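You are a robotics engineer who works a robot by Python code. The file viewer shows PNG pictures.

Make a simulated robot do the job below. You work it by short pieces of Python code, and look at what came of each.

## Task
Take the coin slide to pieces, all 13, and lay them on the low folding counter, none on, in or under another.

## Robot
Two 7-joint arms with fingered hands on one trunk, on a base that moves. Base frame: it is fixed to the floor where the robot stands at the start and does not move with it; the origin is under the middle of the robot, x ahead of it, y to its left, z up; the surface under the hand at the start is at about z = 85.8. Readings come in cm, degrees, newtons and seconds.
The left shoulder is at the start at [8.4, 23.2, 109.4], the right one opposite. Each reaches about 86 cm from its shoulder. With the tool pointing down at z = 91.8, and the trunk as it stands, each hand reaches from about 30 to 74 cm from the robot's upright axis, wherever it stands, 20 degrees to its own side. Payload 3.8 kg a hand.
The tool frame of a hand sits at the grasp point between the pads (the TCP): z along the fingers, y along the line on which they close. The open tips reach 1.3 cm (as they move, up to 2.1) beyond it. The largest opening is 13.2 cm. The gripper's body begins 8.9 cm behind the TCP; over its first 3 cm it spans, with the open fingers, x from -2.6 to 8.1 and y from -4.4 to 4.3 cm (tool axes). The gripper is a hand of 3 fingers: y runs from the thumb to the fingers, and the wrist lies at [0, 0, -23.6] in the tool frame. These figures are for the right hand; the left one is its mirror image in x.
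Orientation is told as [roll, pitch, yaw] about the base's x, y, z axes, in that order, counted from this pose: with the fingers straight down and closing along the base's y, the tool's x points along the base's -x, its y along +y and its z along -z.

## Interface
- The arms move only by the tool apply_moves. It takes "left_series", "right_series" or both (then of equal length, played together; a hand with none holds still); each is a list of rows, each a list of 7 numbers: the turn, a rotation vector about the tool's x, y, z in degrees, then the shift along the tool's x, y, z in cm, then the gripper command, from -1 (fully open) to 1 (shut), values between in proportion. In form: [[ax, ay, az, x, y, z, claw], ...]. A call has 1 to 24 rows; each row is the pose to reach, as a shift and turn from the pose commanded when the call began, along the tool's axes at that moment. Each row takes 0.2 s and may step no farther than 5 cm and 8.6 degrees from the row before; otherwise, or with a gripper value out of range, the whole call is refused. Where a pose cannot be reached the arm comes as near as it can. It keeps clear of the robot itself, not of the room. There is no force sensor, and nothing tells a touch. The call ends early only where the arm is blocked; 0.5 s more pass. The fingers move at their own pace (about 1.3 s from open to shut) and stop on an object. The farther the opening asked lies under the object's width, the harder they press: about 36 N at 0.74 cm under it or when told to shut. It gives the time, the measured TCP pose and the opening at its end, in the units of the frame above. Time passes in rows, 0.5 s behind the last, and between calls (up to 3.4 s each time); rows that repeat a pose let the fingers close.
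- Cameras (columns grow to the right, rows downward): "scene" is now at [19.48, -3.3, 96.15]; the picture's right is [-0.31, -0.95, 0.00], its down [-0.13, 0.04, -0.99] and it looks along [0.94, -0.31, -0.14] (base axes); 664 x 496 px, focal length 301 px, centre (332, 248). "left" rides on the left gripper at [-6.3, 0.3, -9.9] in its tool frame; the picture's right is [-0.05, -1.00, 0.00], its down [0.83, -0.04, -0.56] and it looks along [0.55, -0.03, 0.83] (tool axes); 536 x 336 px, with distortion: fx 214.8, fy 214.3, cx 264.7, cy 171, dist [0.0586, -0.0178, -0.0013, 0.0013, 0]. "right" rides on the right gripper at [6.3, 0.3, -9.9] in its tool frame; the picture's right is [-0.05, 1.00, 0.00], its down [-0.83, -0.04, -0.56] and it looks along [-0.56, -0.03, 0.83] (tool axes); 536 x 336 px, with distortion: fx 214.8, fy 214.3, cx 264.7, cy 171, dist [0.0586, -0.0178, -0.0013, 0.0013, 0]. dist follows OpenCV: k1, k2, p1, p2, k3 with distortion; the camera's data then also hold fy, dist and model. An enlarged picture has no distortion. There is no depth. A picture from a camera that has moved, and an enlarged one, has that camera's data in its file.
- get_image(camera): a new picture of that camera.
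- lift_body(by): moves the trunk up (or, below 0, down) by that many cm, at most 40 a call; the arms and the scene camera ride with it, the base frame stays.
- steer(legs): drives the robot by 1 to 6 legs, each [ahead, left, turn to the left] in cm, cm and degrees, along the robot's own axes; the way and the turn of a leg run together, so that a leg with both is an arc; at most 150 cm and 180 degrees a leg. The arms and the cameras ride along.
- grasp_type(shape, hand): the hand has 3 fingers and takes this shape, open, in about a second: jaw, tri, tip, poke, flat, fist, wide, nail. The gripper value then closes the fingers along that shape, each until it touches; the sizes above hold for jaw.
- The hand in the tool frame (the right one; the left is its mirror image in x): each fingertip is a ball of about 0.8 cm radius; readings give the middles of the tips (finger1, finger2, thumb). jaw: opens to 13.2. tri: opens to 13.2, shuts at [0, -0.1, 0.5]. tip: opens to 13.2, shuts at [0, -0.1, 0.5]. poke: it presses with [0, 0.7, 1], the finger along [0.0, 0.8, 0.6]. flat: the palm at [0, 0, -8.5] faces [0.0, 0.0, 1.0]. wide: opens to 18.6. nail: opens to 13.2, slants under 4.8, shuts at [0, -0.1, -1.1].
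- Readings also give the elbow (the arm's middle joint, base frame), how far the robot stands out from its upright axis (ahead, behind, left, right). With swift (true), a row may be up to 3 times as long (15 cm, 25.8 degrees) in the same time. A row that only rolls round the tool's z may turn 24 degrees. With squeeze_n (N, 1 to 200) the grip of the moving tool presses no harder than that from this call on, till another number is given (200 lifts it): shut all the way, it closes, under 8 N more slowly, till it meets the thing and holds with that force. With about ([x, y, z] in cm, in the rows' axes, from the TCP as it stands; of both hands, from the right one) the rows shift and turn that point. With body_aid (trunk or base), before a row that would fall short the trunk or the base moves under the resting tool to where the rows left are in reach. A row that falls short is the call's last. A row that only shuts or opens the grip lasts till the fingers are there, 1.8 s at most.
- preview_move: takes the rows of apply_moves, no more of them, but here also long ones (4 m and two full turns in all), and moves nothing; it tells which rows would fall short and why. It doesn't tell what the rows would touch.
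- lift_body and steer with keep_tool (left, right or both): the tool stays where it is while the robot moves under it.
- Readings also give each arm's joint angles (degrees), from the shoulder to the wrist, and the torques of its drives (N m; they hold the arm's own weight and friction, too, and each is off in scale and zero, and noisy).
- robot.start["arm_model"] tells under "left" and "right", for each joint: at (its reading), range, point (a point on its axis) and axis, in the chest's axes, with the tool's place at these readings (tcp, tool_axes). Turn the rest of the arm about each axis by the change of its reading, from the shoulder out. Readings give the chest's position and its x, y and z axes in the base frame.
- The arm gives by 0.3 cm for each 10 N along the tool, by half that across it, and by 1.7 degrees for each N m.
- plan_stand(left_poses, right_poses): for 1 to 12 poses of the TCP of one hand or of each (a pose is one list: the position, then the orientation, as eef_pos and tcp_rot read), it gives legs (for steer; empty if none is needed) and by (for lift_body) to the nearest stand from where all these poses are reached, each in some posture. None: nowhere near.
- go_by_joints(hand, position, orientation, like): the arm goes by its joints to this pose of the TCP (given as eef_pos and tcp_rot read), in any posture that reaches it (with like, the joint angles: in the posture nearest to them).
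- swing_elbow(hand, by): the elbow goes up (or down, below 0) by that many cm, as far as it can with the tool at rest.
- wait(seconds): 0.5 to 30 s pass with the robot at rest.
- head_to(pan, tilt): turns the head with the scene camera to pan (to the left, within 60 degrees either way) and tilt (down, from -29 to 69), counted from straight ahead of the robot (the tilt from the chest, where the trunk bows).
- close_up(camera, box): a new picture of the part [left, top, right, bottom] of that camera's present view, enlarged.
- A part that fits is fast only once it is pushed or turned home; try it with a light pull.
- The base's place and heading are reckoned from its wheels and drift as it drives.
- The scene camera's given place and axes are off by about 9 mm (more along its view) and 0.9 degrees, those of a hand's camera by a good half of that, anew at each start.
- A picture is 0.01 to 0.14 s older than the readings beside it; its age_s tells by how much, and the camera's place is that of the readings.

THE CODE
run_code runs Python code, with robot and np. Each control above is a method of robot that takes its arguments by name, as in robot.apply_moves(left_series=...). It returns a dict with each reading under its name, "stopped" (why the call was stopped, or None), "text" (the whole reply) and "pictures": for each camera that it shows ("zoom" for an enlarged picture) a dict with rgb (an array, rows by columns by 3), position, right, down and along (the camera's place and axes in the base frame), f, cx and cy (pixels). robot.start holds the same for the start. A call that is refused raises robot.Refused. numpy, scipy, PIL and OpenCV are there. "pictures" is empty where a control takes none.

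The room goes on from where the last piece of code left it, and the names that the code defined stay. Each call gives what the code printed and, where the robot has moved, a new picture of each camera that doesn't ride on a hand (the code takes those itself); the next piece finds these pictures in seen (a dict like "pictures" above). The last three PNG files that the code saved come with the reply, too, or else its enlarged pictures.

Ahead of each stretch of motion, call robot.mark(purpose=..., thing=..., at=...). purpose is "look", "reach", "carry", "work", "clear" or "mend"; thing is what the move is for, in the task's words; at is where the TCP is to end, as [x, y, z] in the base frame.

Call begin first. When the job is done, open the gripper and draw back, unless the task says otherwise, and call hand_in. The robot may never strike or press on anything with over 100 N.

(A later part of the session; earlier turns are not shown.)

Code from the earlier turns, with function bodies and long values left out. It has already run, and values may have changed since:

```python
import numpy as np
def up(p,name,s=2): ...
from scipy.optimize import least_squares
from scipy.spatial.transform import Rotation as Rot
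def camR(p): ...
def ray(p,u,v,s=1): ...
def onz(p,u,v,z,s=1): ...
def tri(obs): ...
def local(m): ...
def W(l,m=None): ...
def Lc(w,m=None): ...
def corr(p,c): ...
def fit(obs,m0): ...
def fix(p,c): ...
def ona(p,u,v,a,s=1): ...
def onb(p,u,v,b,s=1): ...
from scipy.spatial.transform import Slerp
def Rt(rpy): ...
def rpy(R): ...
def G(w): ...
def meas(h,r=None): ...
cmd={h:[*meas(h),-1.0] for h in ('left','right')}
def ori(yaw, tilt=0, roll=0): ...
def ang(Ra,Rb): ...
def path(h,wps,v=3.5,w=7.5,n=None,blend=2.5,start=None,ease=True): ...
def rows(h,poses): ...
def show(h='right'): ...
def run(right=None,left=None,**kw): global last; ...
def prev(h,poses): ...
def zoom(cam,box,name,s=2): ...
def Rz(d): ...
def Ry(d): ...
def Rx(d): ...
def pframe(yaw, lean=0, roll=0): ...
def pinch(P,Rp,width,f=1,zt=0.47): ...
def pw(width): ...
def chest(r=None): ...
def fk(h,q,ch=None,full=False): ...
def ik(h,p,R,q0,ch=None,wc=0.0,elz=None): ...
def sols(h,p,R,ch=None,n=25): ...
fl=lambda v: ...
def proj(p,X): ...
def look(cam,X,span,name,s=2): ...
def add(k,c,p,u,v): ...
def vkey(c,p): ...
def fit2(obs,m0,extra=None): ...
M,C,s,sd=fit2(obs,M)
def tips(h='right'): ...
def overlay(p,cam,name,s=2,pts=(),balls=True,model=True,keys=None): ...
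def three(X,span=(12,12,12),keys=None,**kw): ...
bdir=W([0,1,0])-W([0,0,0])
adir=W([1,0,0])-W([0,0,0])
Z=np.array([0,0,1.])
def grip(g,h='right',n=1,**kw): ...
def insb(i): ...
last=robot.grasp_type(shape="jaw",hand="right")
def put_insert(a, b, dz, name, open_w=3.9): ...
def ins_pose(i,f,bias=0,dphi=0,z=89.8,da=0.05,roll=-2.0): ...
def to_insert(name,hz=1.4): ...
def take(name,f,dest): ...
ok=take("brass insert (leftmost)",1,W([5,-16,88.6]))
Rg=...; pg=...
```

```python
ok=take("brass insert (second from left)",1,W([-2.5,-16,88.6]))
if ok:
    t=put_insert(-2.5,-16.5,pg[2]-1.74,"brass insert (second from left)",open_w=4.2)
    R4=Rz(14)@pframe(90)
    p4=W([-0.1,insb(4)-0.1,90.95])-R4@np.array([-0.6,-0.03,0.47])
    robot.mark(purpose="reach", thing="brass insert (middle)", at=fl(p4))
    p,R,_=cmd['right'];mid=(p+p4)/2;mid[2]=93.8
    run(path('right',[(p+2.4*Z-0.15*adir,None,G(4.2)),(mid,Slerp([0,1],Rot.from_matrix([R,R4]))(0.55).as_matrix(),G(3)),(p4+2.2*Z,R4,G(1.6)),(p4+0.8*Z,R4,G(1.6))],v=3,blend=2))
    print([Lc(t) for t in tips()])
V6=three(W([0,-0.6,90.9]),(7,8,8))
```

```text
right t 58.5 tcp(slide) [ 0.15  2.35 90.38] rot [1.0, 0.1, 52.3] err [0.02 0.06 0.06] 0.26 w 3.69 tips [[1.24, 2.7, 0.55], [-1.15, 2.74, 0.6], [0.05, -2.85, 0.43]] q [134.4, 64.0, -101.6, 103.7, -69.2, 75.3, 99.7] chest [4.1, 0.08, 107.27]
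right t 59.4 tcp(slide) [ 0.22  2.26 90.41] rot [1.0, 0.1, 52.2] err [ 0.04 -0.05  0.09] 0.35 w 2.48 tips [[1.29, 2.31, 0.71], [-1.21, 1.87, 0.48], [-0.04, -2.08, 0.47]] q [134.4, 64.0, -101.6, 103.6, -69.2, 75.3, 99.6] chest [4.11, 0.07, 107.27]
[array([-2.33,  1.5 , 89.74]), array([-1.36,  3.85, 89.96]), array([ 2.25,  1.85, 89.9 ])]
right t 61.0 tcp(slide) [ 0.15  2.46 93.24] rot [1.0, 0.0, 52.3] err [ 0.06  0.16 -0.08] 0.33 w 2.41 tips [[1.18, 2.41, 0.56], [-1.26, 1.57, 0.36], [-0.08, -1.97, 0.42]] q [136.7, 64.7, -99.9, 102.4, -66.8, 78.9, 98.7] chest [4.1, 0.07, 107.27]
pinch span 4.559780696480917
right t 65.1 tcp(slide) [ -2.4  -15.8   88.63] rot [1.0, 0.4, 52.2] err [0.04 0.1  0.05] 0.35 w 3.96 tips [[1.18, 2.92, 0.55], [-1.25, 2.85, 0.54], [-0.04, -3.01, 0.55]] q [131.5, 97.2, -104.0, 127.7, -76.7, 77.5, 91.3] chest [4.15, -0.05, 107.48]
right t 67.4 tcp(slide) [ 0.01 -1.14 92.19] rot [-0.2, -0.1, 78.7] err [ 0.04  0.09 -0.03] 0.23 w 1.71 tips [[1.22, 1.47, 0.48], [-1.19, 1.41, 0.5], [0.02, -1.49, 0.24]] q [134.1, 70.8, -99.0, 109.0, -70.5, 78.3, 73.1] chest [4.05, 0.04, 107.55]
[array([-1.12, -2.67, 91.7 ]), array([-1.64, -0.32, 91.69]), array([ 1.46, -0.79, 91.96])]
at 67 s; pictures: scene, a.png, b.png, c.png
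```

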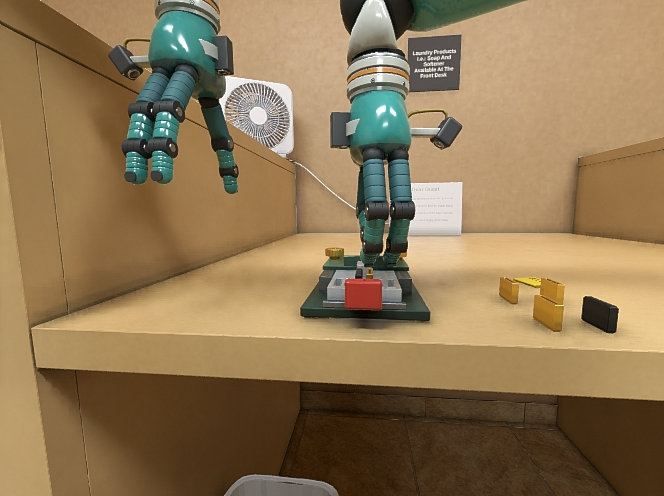

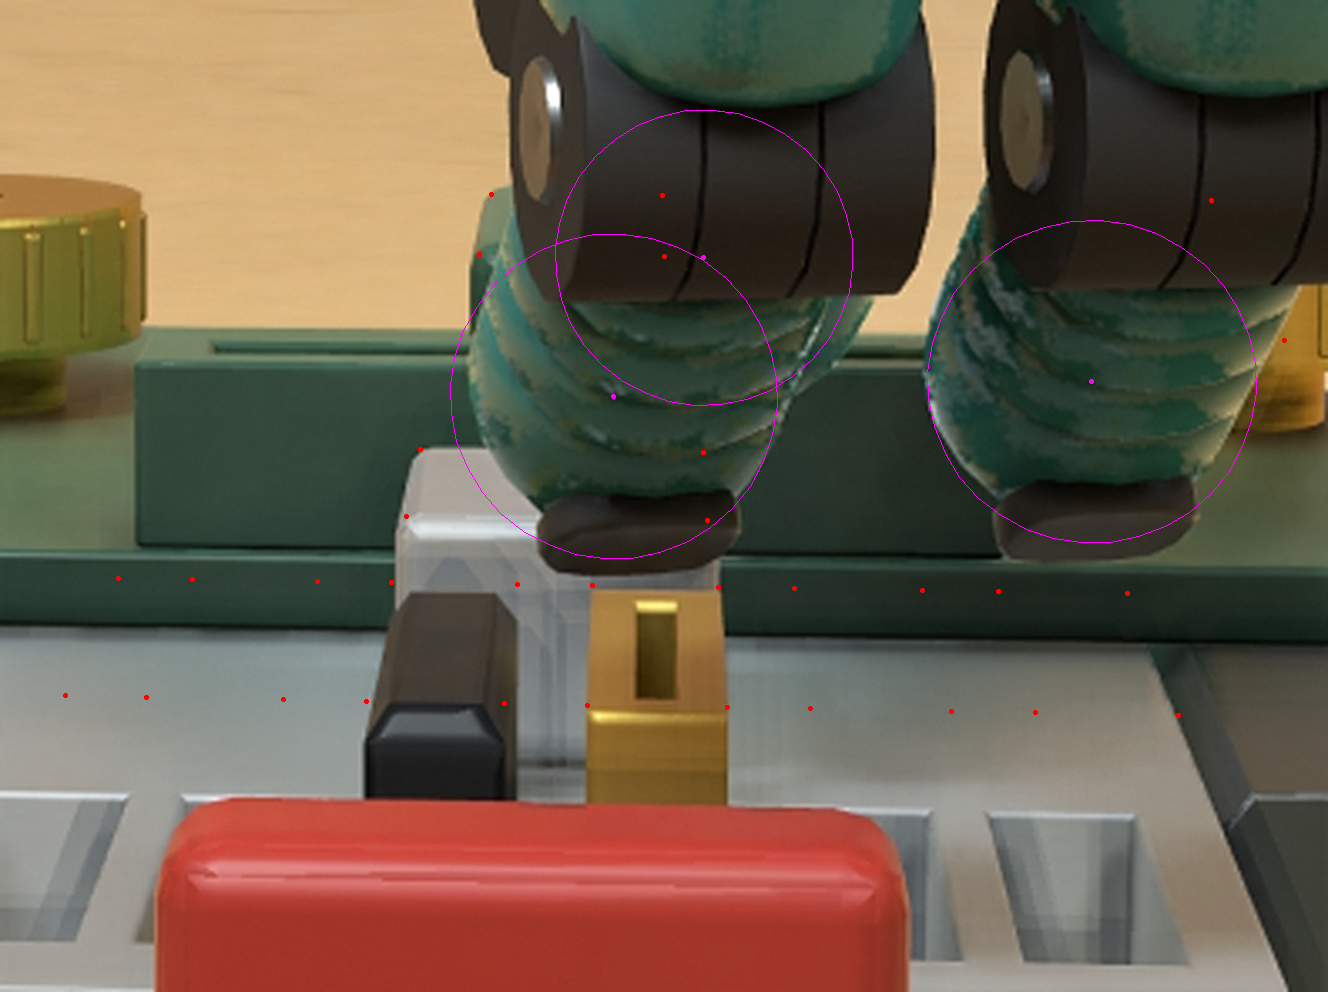

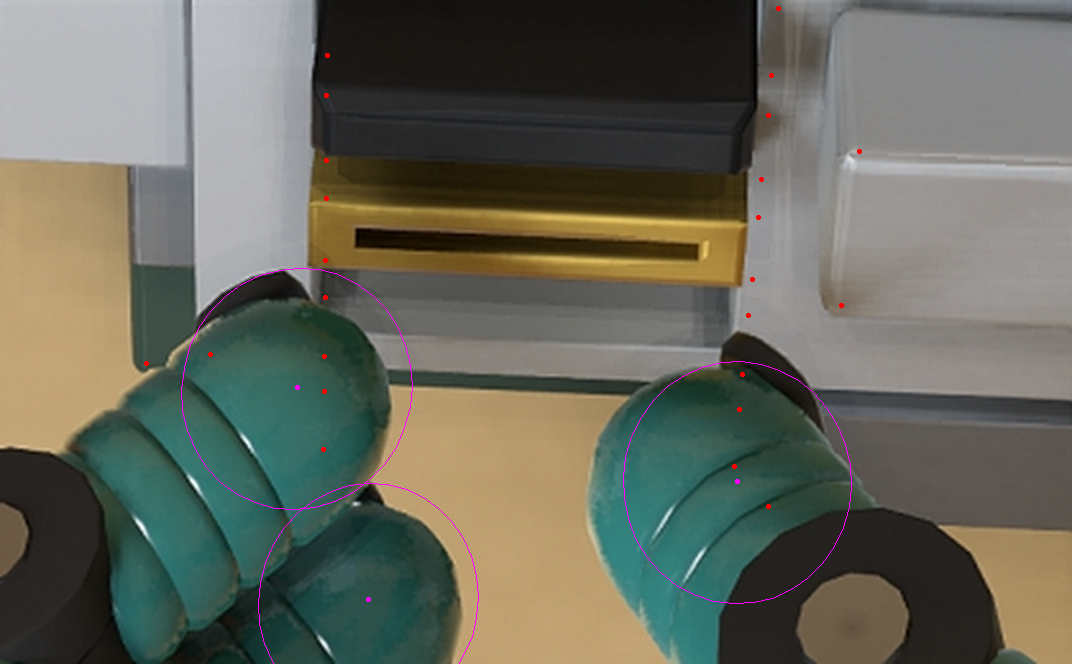

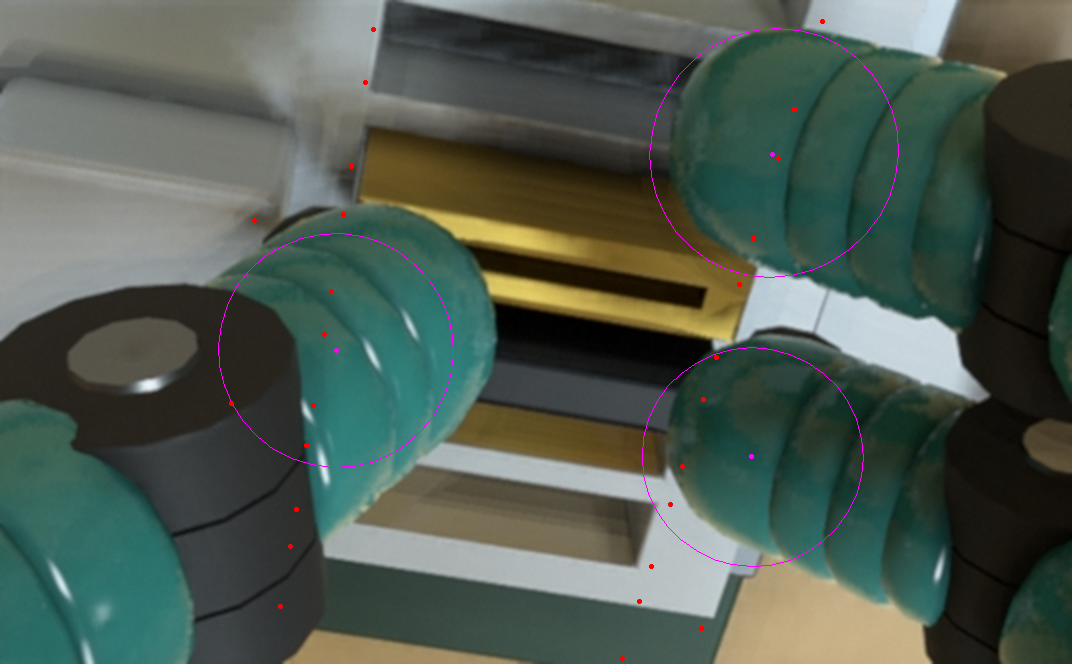

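```python
q=fix(V6['left'],C['L']);qs=fix(V6['scene'],C['S'])
print('ins4 top front L/R',onb(q,310,203,-0.205,2),onb(q,309,265,-0.895,2),'rear',onb(q,747,224,-0.205,2),onb(q,742,286,-0.895,2))
print('knob front top',onb(q,838,162,0.9,2),onb(q,821,300,-0.85,2),' bottom',onb(q,832,18,0.9,2))
for b in (-0.1,-0.45,-0.8): print(b,'finger nail',onb(q,310,298,b,2),onb(q,285,270,b,2),'thumb nail',onb(q,721,358,b-0.3,2),onb(q,737,333,b-0.3,2),onb(q,815,400,b-0.3,2))
print('scene: finger nail bottom',ona(qs,640,576,-1.7,2),'left',ona(qs,538,540,-1.9,2),'right',ona(qs,740,520,-1.9,2),'ins top',ona(qs,588,712,-1.575,2),ona(qs,727,714,-1.575,2))
print('ball fronts',onb(q,390,405,-0.4,2),onb(q,589,495,-0.8,2))
p=look('left',W([1.8,-0.7,90.7]),4.5,'a.png')
p=look('left',W([-1.7,-0.5,90.7]),4.5,'b.png')
```

```text
ins4 top front L/R [-1.69 -0.2  90.17] [-1.69 -0.89 90.16] rear [ 1.49 -0.2  90.19] [ 1.5  -0.89 90.18]
knob front top [ 2.07  0.9  90.52] [ 2.08 -0.85 90.32]  bottom [ 2.05  0.9  89.18]
-0.1 finger nail [-1.61 -0.1  91.09] [-1.81 -0.1  90.86] thumb nail [ 1.32 -0.4  91.22] [ 1.43 -0.4  91.  ] [ 1.98 -0.4  91.54]
-0.45 finger nail [-1.63 -0.45 90.81] [-1.83 -0.45 90.58] thumb nail [ 1.34 -0.75 90.95] [ 1.45 -0.75 90.72] [ 2.01 -0.75 91.27]
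-0.8 finger nail [-1.66 -0.8  90.54] [-1.86 -0.8  90.3 ] thumb nail [ 1.36 -1.1  90.67] [ 1.48 -1.1  90.45] [ 2.04 -1.1  91.01]
scene: finger nail bottom [-1.7  -0.46 90.8 ] left [-1.9   0.04 91.01] right [-1.9  -0.94 91.12] ins top [-1.57 -0.21 90.09] [-1.57 -0.89 90.09]
ball fronts [-0.99 -0.4  91.74] [ 0.43 -0.8  92.11]
at 67 s; pictures: a.png, b.png
```

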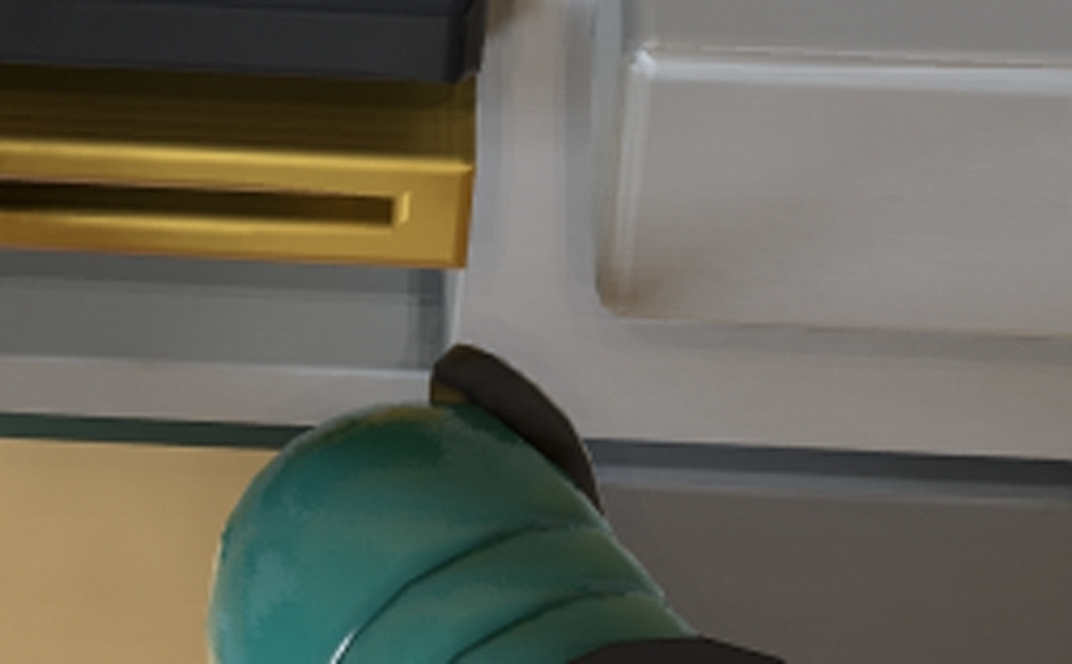

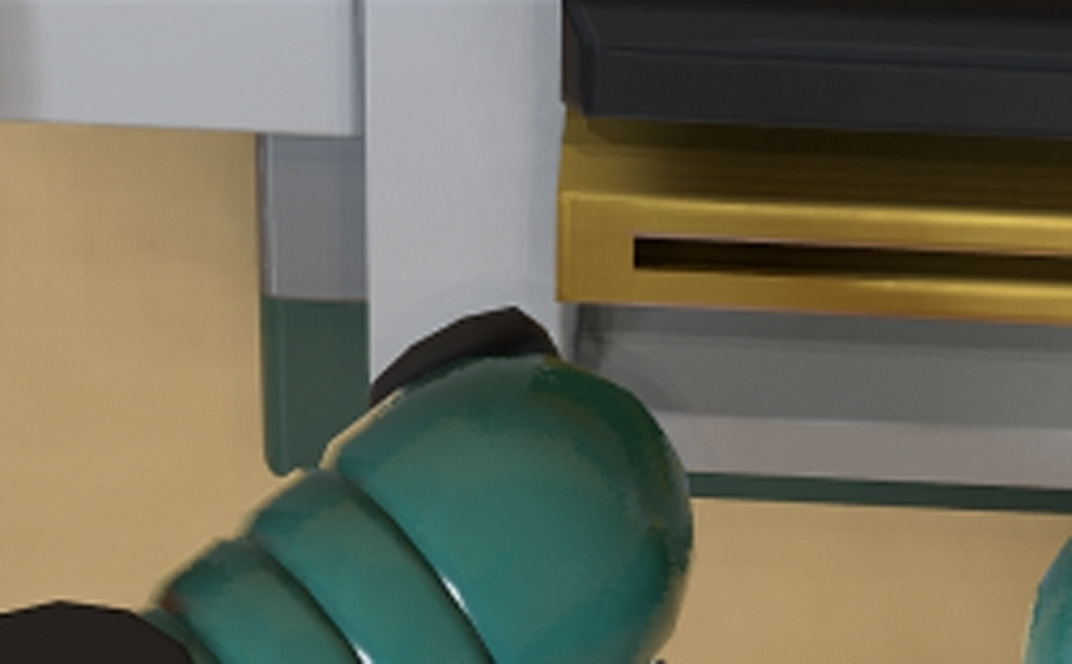

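```python
def thumb_pose(Pth,phi,rho,w):
    R=Rz(phi)@pframe(90,0,rho)
    return W(Pth)-R@np.array([0,-(w/2+0.88),0.33]),R
p4,R4=thumb_pose([1.45,-0.93,90.92],12.6,9,2.1)
print([Lc(p4+R4@np.array(t)) for t in ([1.2,1.87,0.5],[-1.2,1.87,0.5],[0,-1.93,0.33])])
run(path('right',[(p4+0.5*Z,R4,G(2.1)),(p4+0.25*Z,R4,G(2.1))],v=0.8,w=4))
print([Lc(t) for t in tips()])
V6=three(W([0,-0.6,90.6]),(6,6.5,8))
```

```text
[array([-1.93, -2.91, 90.16]), array([-2.45, -0.57, 90.16]), array([ 1.45, -0.93, 90.92])]
right t 68.7 tcp(slide) [-0.44 -1.36 91.19] rot [-9.1, -0.1, 77.3] err [ 0.02 -0.01 -0.  ] 0.15 w 2.13 tips [[1.3, 1.79, 0.53], [-1.19, 1.8, 0.52], [0.0, -1.88, 0.34]] q [136.8, 72.4, -101.9, 118.5, -80.8, 73.7, 84.1] chest [4.07, 0.02, 107.47]
[array([-1.79, -2.99, 90.38]), array([-2.35, -0.57, 90.39]), array([ 1.43, -0.94, 91.15])]
at 69 s; pictures: scene, a.png, b.png, c.png
```

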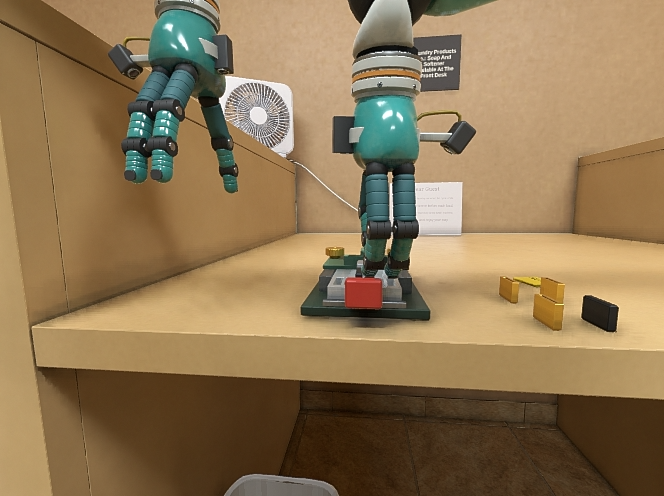

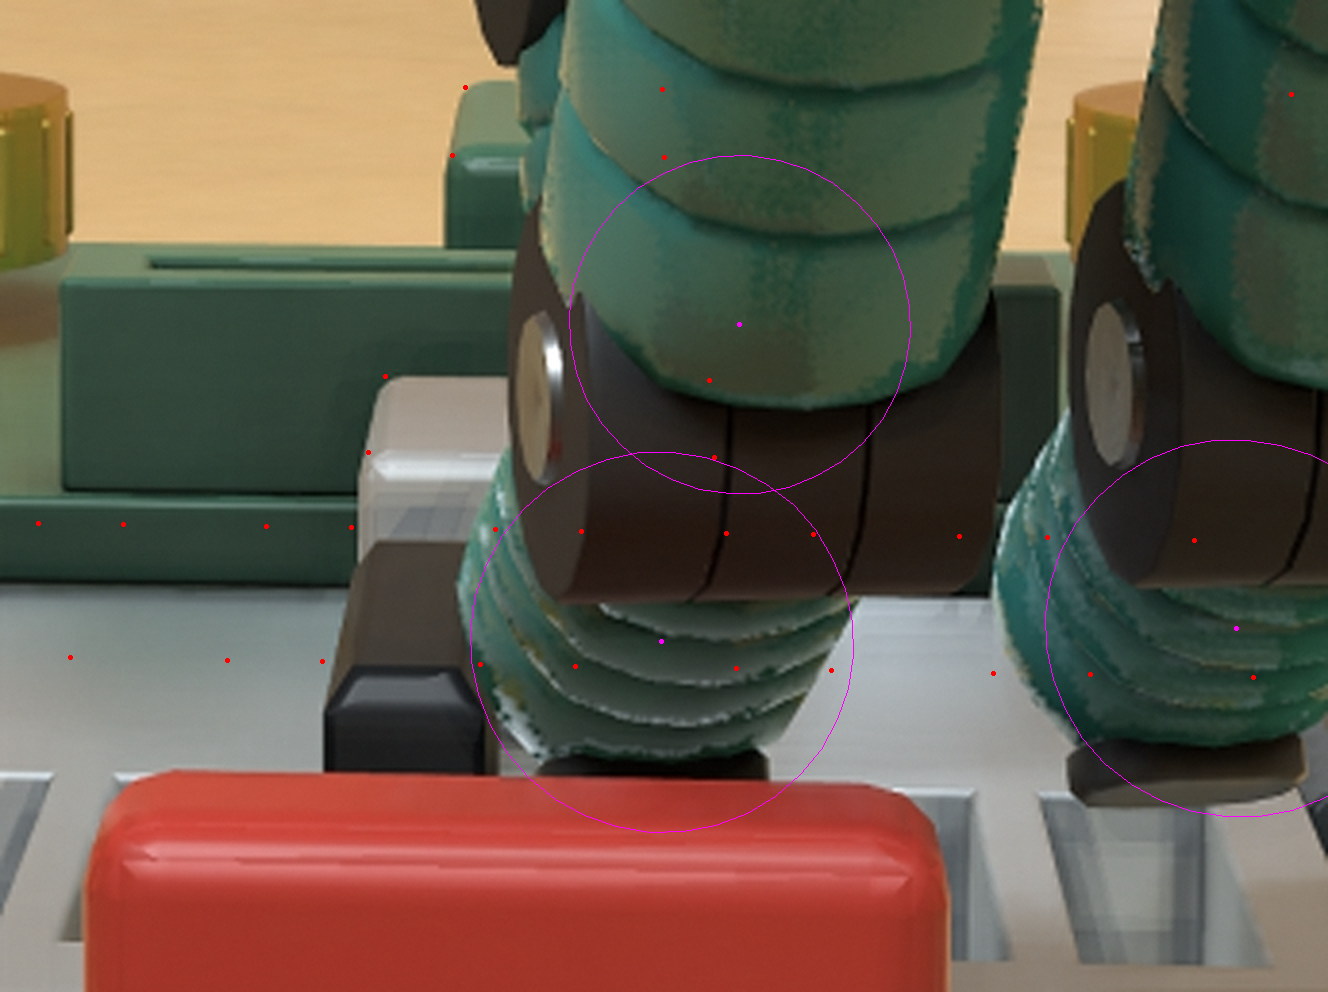

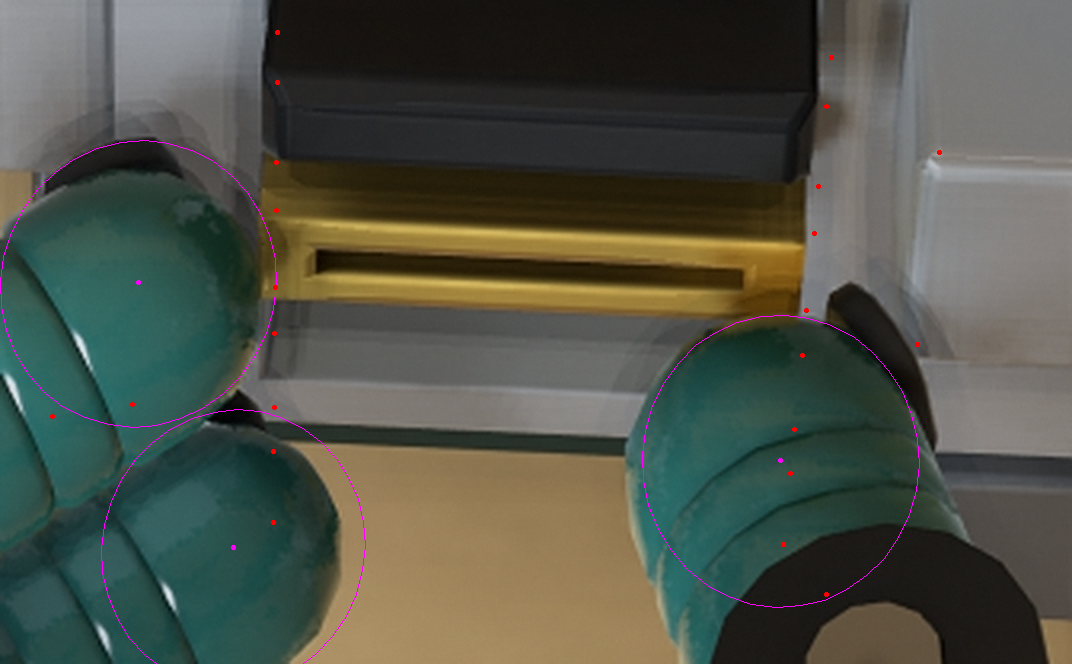

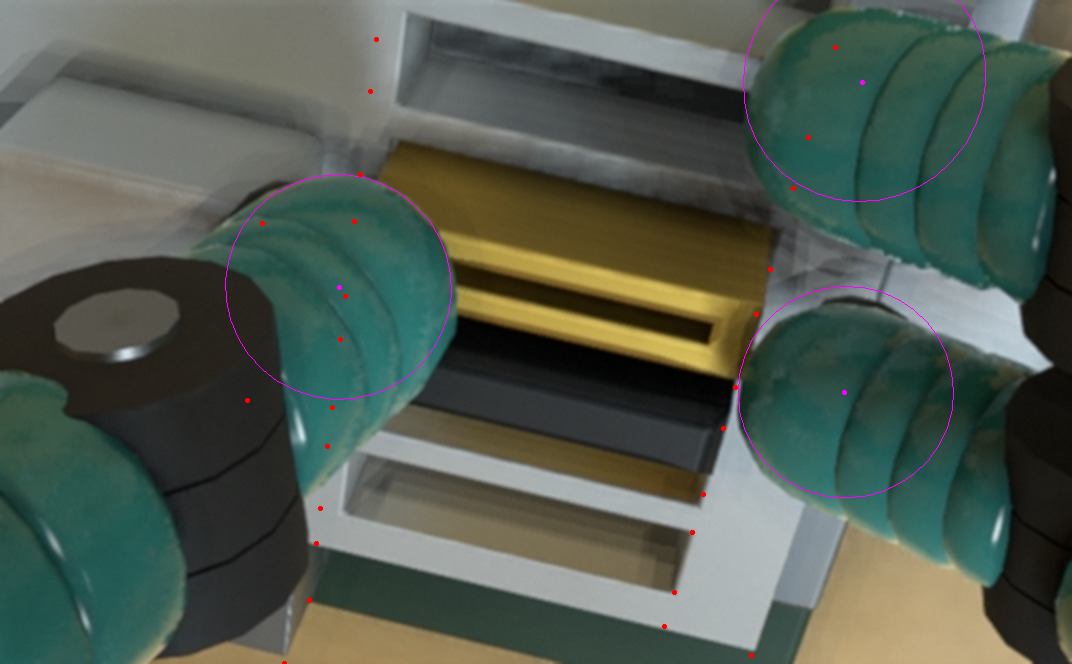

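```python
p4b=p4-0.13*Z-0.06*adir+0.03*bdir
run([[p4+0.05*Z-0.06*adir,R4,G(2.1)],[p4b,R4,G(2.1)]])
print([Lc(t) for t in tips()])
Va=look('left',W([0,-0.6,90.4]),6.5,'a.png')
grip(G(0.9),squeeze_n=4)
print([Lc(t) for t in tips()])
Vb=look('left',W([0,-0.6,90.4]),6.5,'b.png')
Vc=look('right',W([0,-0.6,90.4]),8,'c.png')
```

```text
right t 69.6 tcp(slide) [-0.58 -1.48 90.93] rot [-9.1, -0.1, 77.3] err [-0.12 -0.11  0.12] 0.15 w 2.17 tips [[1.3, 1.79, 0.53], [-1.19, 1.8, 0.52], [0.0, -1.88, 0.34]] q [136.4, 72.3, -102.0, 118.8, -81.3, 73.4, 84.5] chest [4.06, 0.02, 107.48]
[array([-1.94, -3.12, 90.12]), array([-2.49, -0.69, 90.13]), array([ 1.29, -1.06, 90.89])]
right t 70.6 tcp(slide) [-0.57 -1.48 90.95] rot [-9.2, -0.1, 77.3] err [-0.11 -0.11  0.14] 0.23 w 1.65 tips [[1.26, 1.3, 0.38], [-1.18, 1.69, 0.47], [0.05, -1.79, 0.4]] q [136.4, 72.3, -101.9, 118.8, -81.3, 73.4, 84.5] chest [4.05, 0.02, 107.48]
[array([-1.49, -2.97, 90.36]), array([-2.38, -0.67, 90.22]), array([ 1.23, -1.12, 90.84])]
at 71 s; pictures: scene, a.png, b.png, c.png
```

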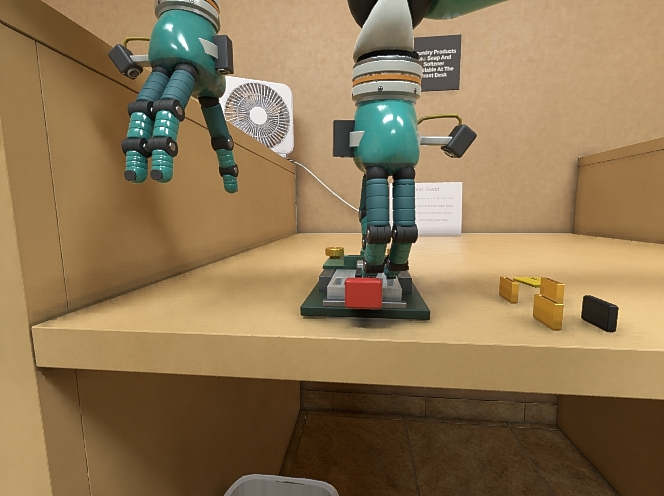

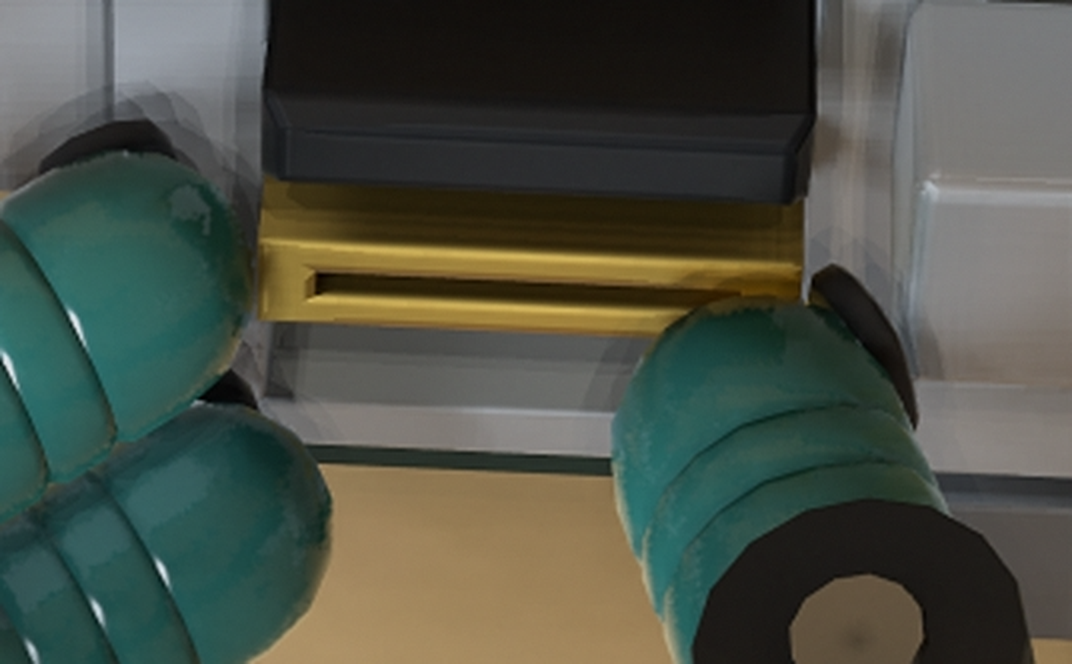

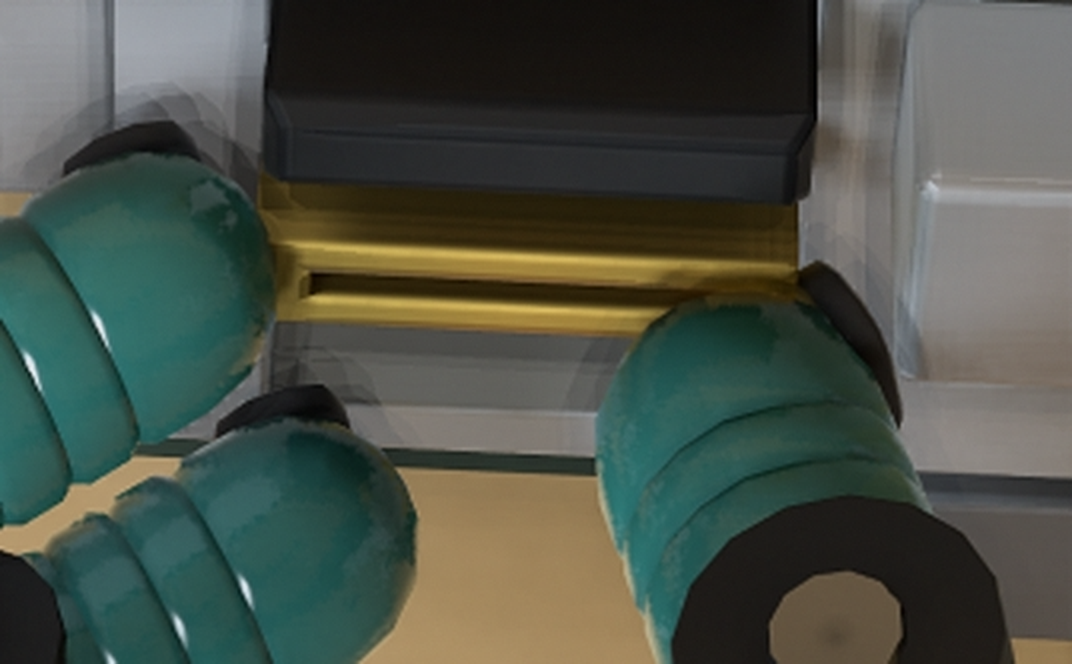

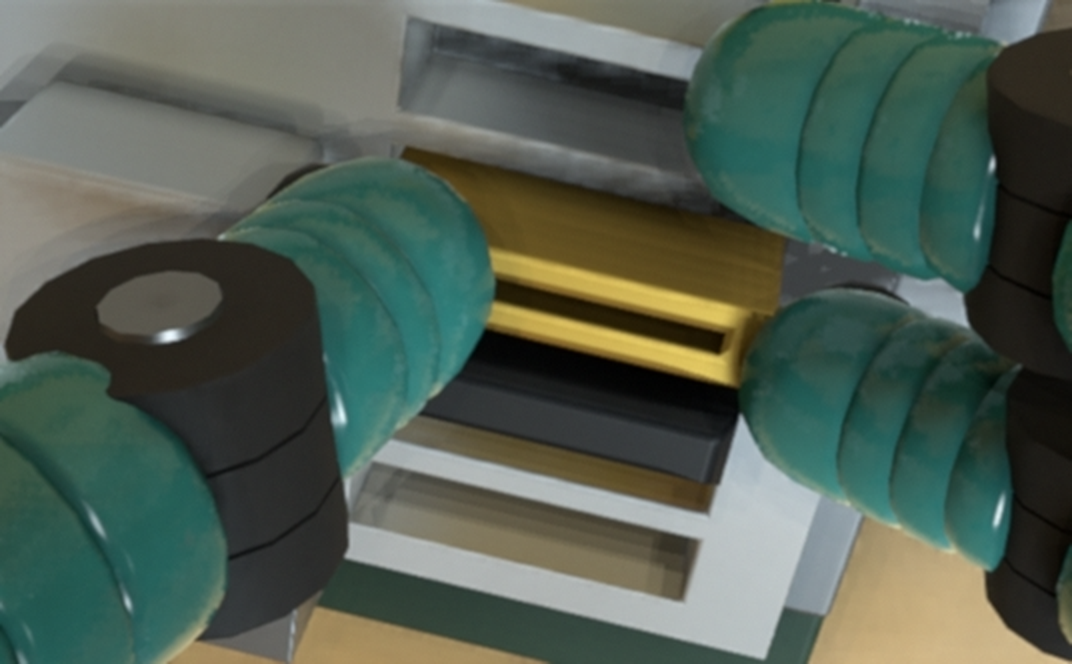

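```python
robot.mark(purpose="carry", thing="brass insert (middle)", at=fl(W([4.5,-12.8,89.2])))
run(path('right',[(p4b+1.1*Z,None,None)],v=0.3))
print([Lc(t) for t in tips()])
Va=look('scene',W([0,-0.6,90.6]),7,'a.png')
Vb=look('left',W([0,-0.6,90.9]),7,'b.png')
Vc=look('right',W([0,-0.6,90.9]),8,'c.png')
```

```text
right t 72.3 tcp(slide) [-0.61 -1.3  91.79] rot [-9.1, -0.1, 77.3] err [-0.07  0.07 -0.12] 0.15 w 1.0 tips [[1.28, 1.08, 0.34], [-1.17, 1.28, 0.37], [0.03, -1.19, 0.34]] q [137.2, 72.5, -101.2, 118.4, -80.0, 74.5, 83.9] chest [4.07, 0.02, 107.48]
[array([-1.32, -2.77, 91.28]), array([-2.04, -0.42, 91.22]), array([ 0.6 , -1.06, 91.64])]
at 72 s; pictures: scene, a.png, b.png, c.png
```

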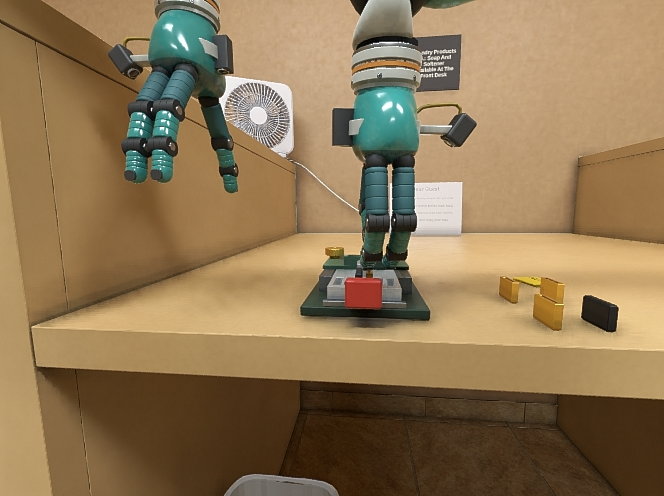

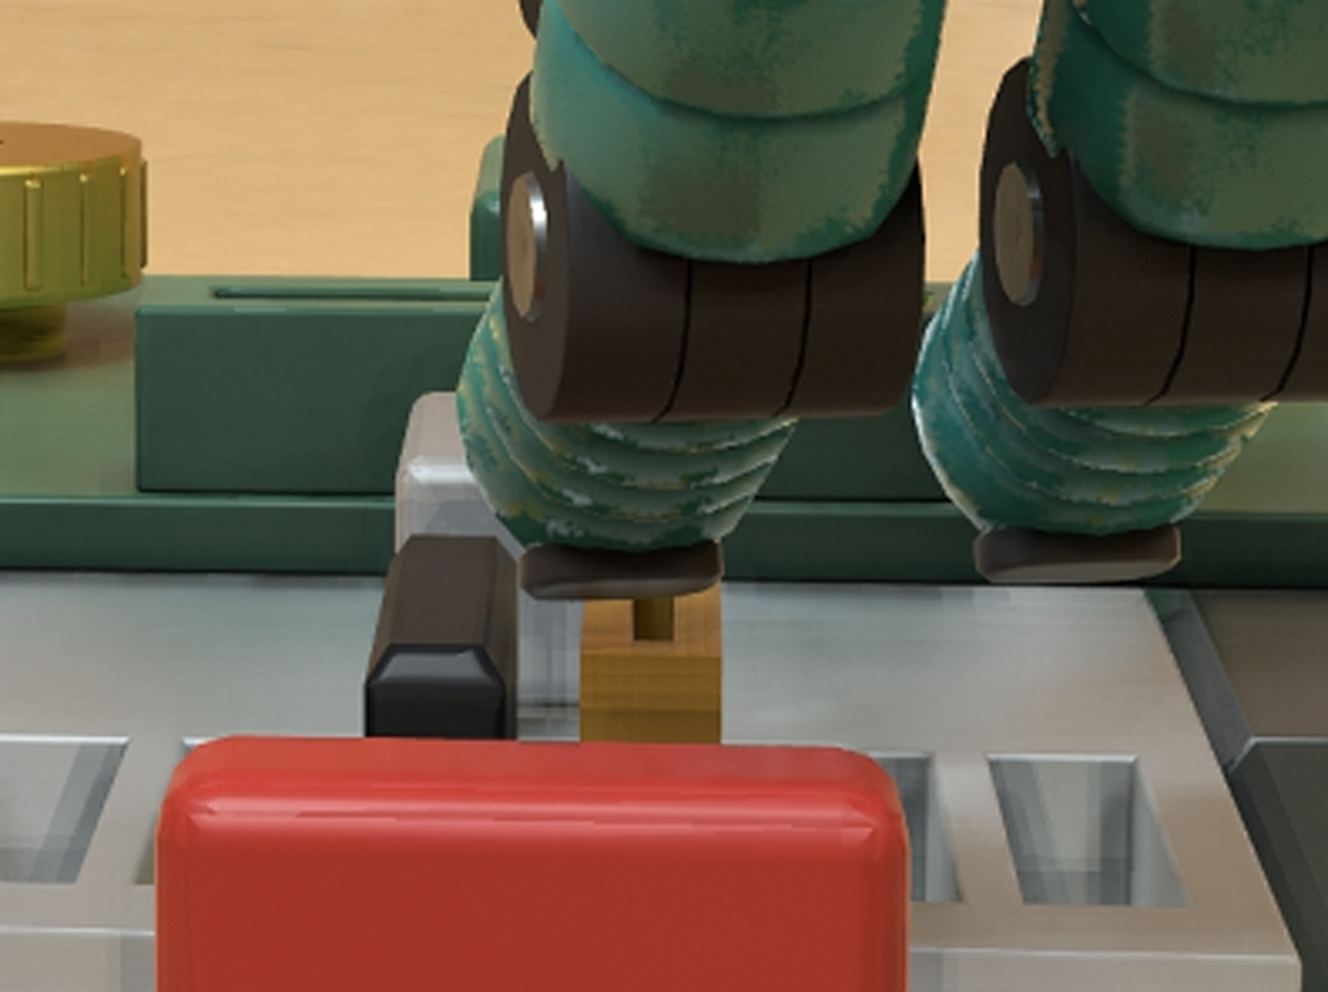

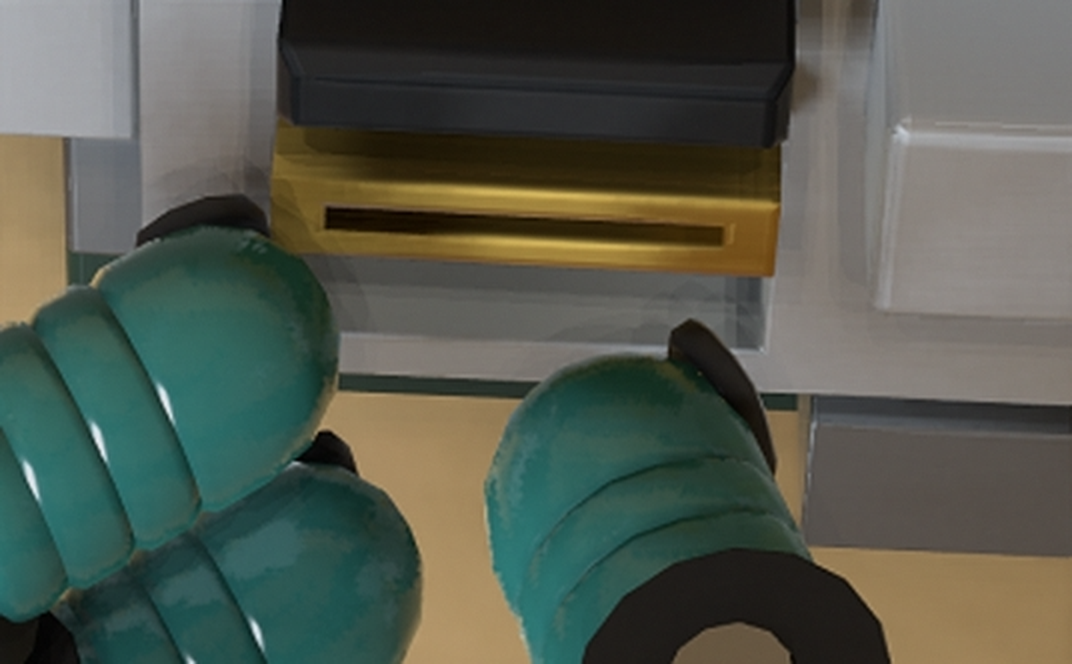

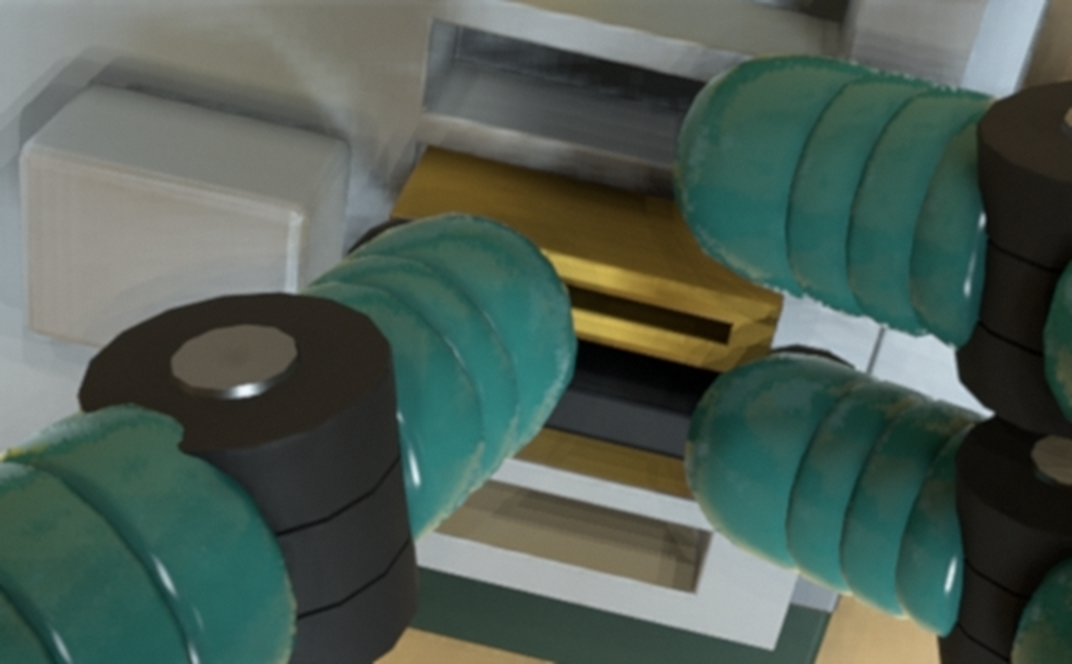

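```python
zt=M['ins_z']
Vx=np.array([-1.6,-0.205,zt]);th,ps=np.radians(32),np.radians(30)
C1=Vx+0.86*np.array([-np.cos(th)*np.cos(ps),np.sin(th),np.cos(th)*np.sin(ps)])
C2=np.array([-1.2,-0.895-0.76,zt-0.2])
d=C2-C1;D=np.linalg.norm(d);Y=np.sqrt(D*D-1.2**2-0.1**2);print(C1,C2,d,D,Y)
dw=W(C2)-W(C1)
s_=least_squares(lambda x:pframe(x[0],0,x[1])@np.array([1.2,Y,0.1])-dw,[172,15]);print(s_.x,s_.fun)
Rv=pframe(s_.x[0],0,s_.x[1])
pv_=W(C1)-Rv@np.array([0,-(Y/2+0.04),0.33])
print('tcp',Lc(pv_),[Lc(pv_+Rv@np.array(t)) for t in ([1.2,Y/2-0.04,0.43],[-1.2,Y/2-0.04,0.43],[0,-Y/2-0.04,0.33])])
p,R,_=cmd['right']
P=path('right',[(p+1.2*Z,Slerp([0,1],Rot.from_matrix([R,Rv]))(0.12).as_matrix(),G(1.0)),(pv_+2.2*Z,Rv,G(0.9)),(pv_+0.8*Z,Rv,G(0.9))],v=1.0,w=7.5,blend=0.5)
print(len(P));prev('right',P)
```

```text
[-2.23  0.25 90.49] [-1.2  -1.66 89.92] [ 1.03 -1.91 -0.56] 2.2393908947813097 1.8880867510867807
[174.8   14.34] [0. 0. 0.]
tcp [-2.33 -0.78 90.56] [array([-1.2 , -1.65, 89.92]), array([-3.59, -1.44, 89.92]), array([-2.23,  0.25, 90.49])]
14
every row is in reach
right fingertips at the last pose, as now bent (base frame): [[47.2, -17.5, 90.7], [45.1, -16.4, 90.7], [47.3, -15.0, 91.3]]
at 72 s; pictures: scene
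```

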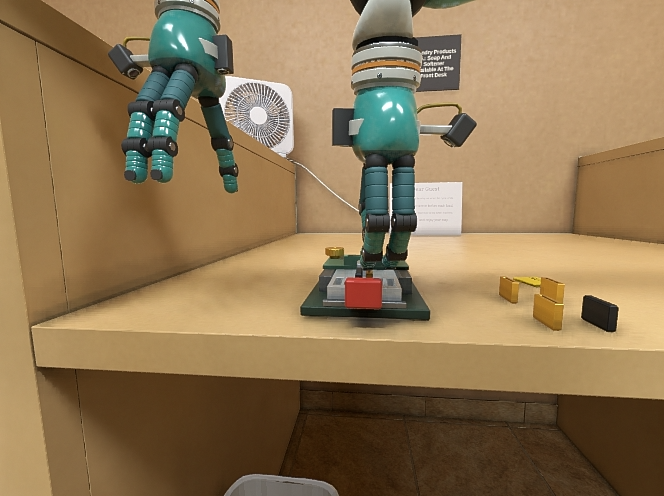

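```python
robot.mark(purpose="mend", thing="brass insert (middle)", at=fl(pv_))
run(P)
print([Lc(t) for t in tips()])
V6=three(W([-1.6,-0.6,90.6]),(7,7,8))
```

```text
right t 75.4 tcp(slide) [-2.26 -0.71 91.3 ] rot [-14.4, 0.0, 149.4] err [ 0.09  0.04 -0.06] 0.07 w 0.86 tips [[1.19, 1.18, 0.47], [-1.23, 1.21, 0.53], [-0.02, -1.36, 0.35]] q [128.4, 80.9, -94.1, 121.7, -76.4, 64.9, 6.3] chest [4.09, 0.01, 107.65]
[array([-1.17, -1.84, 90.55]), array([-3.58, -1.63, 90.49]), array([-2.15,  0.69, 91.3 ])]
at 75 s; pictures: scene, a.png, b.png, c.png
```

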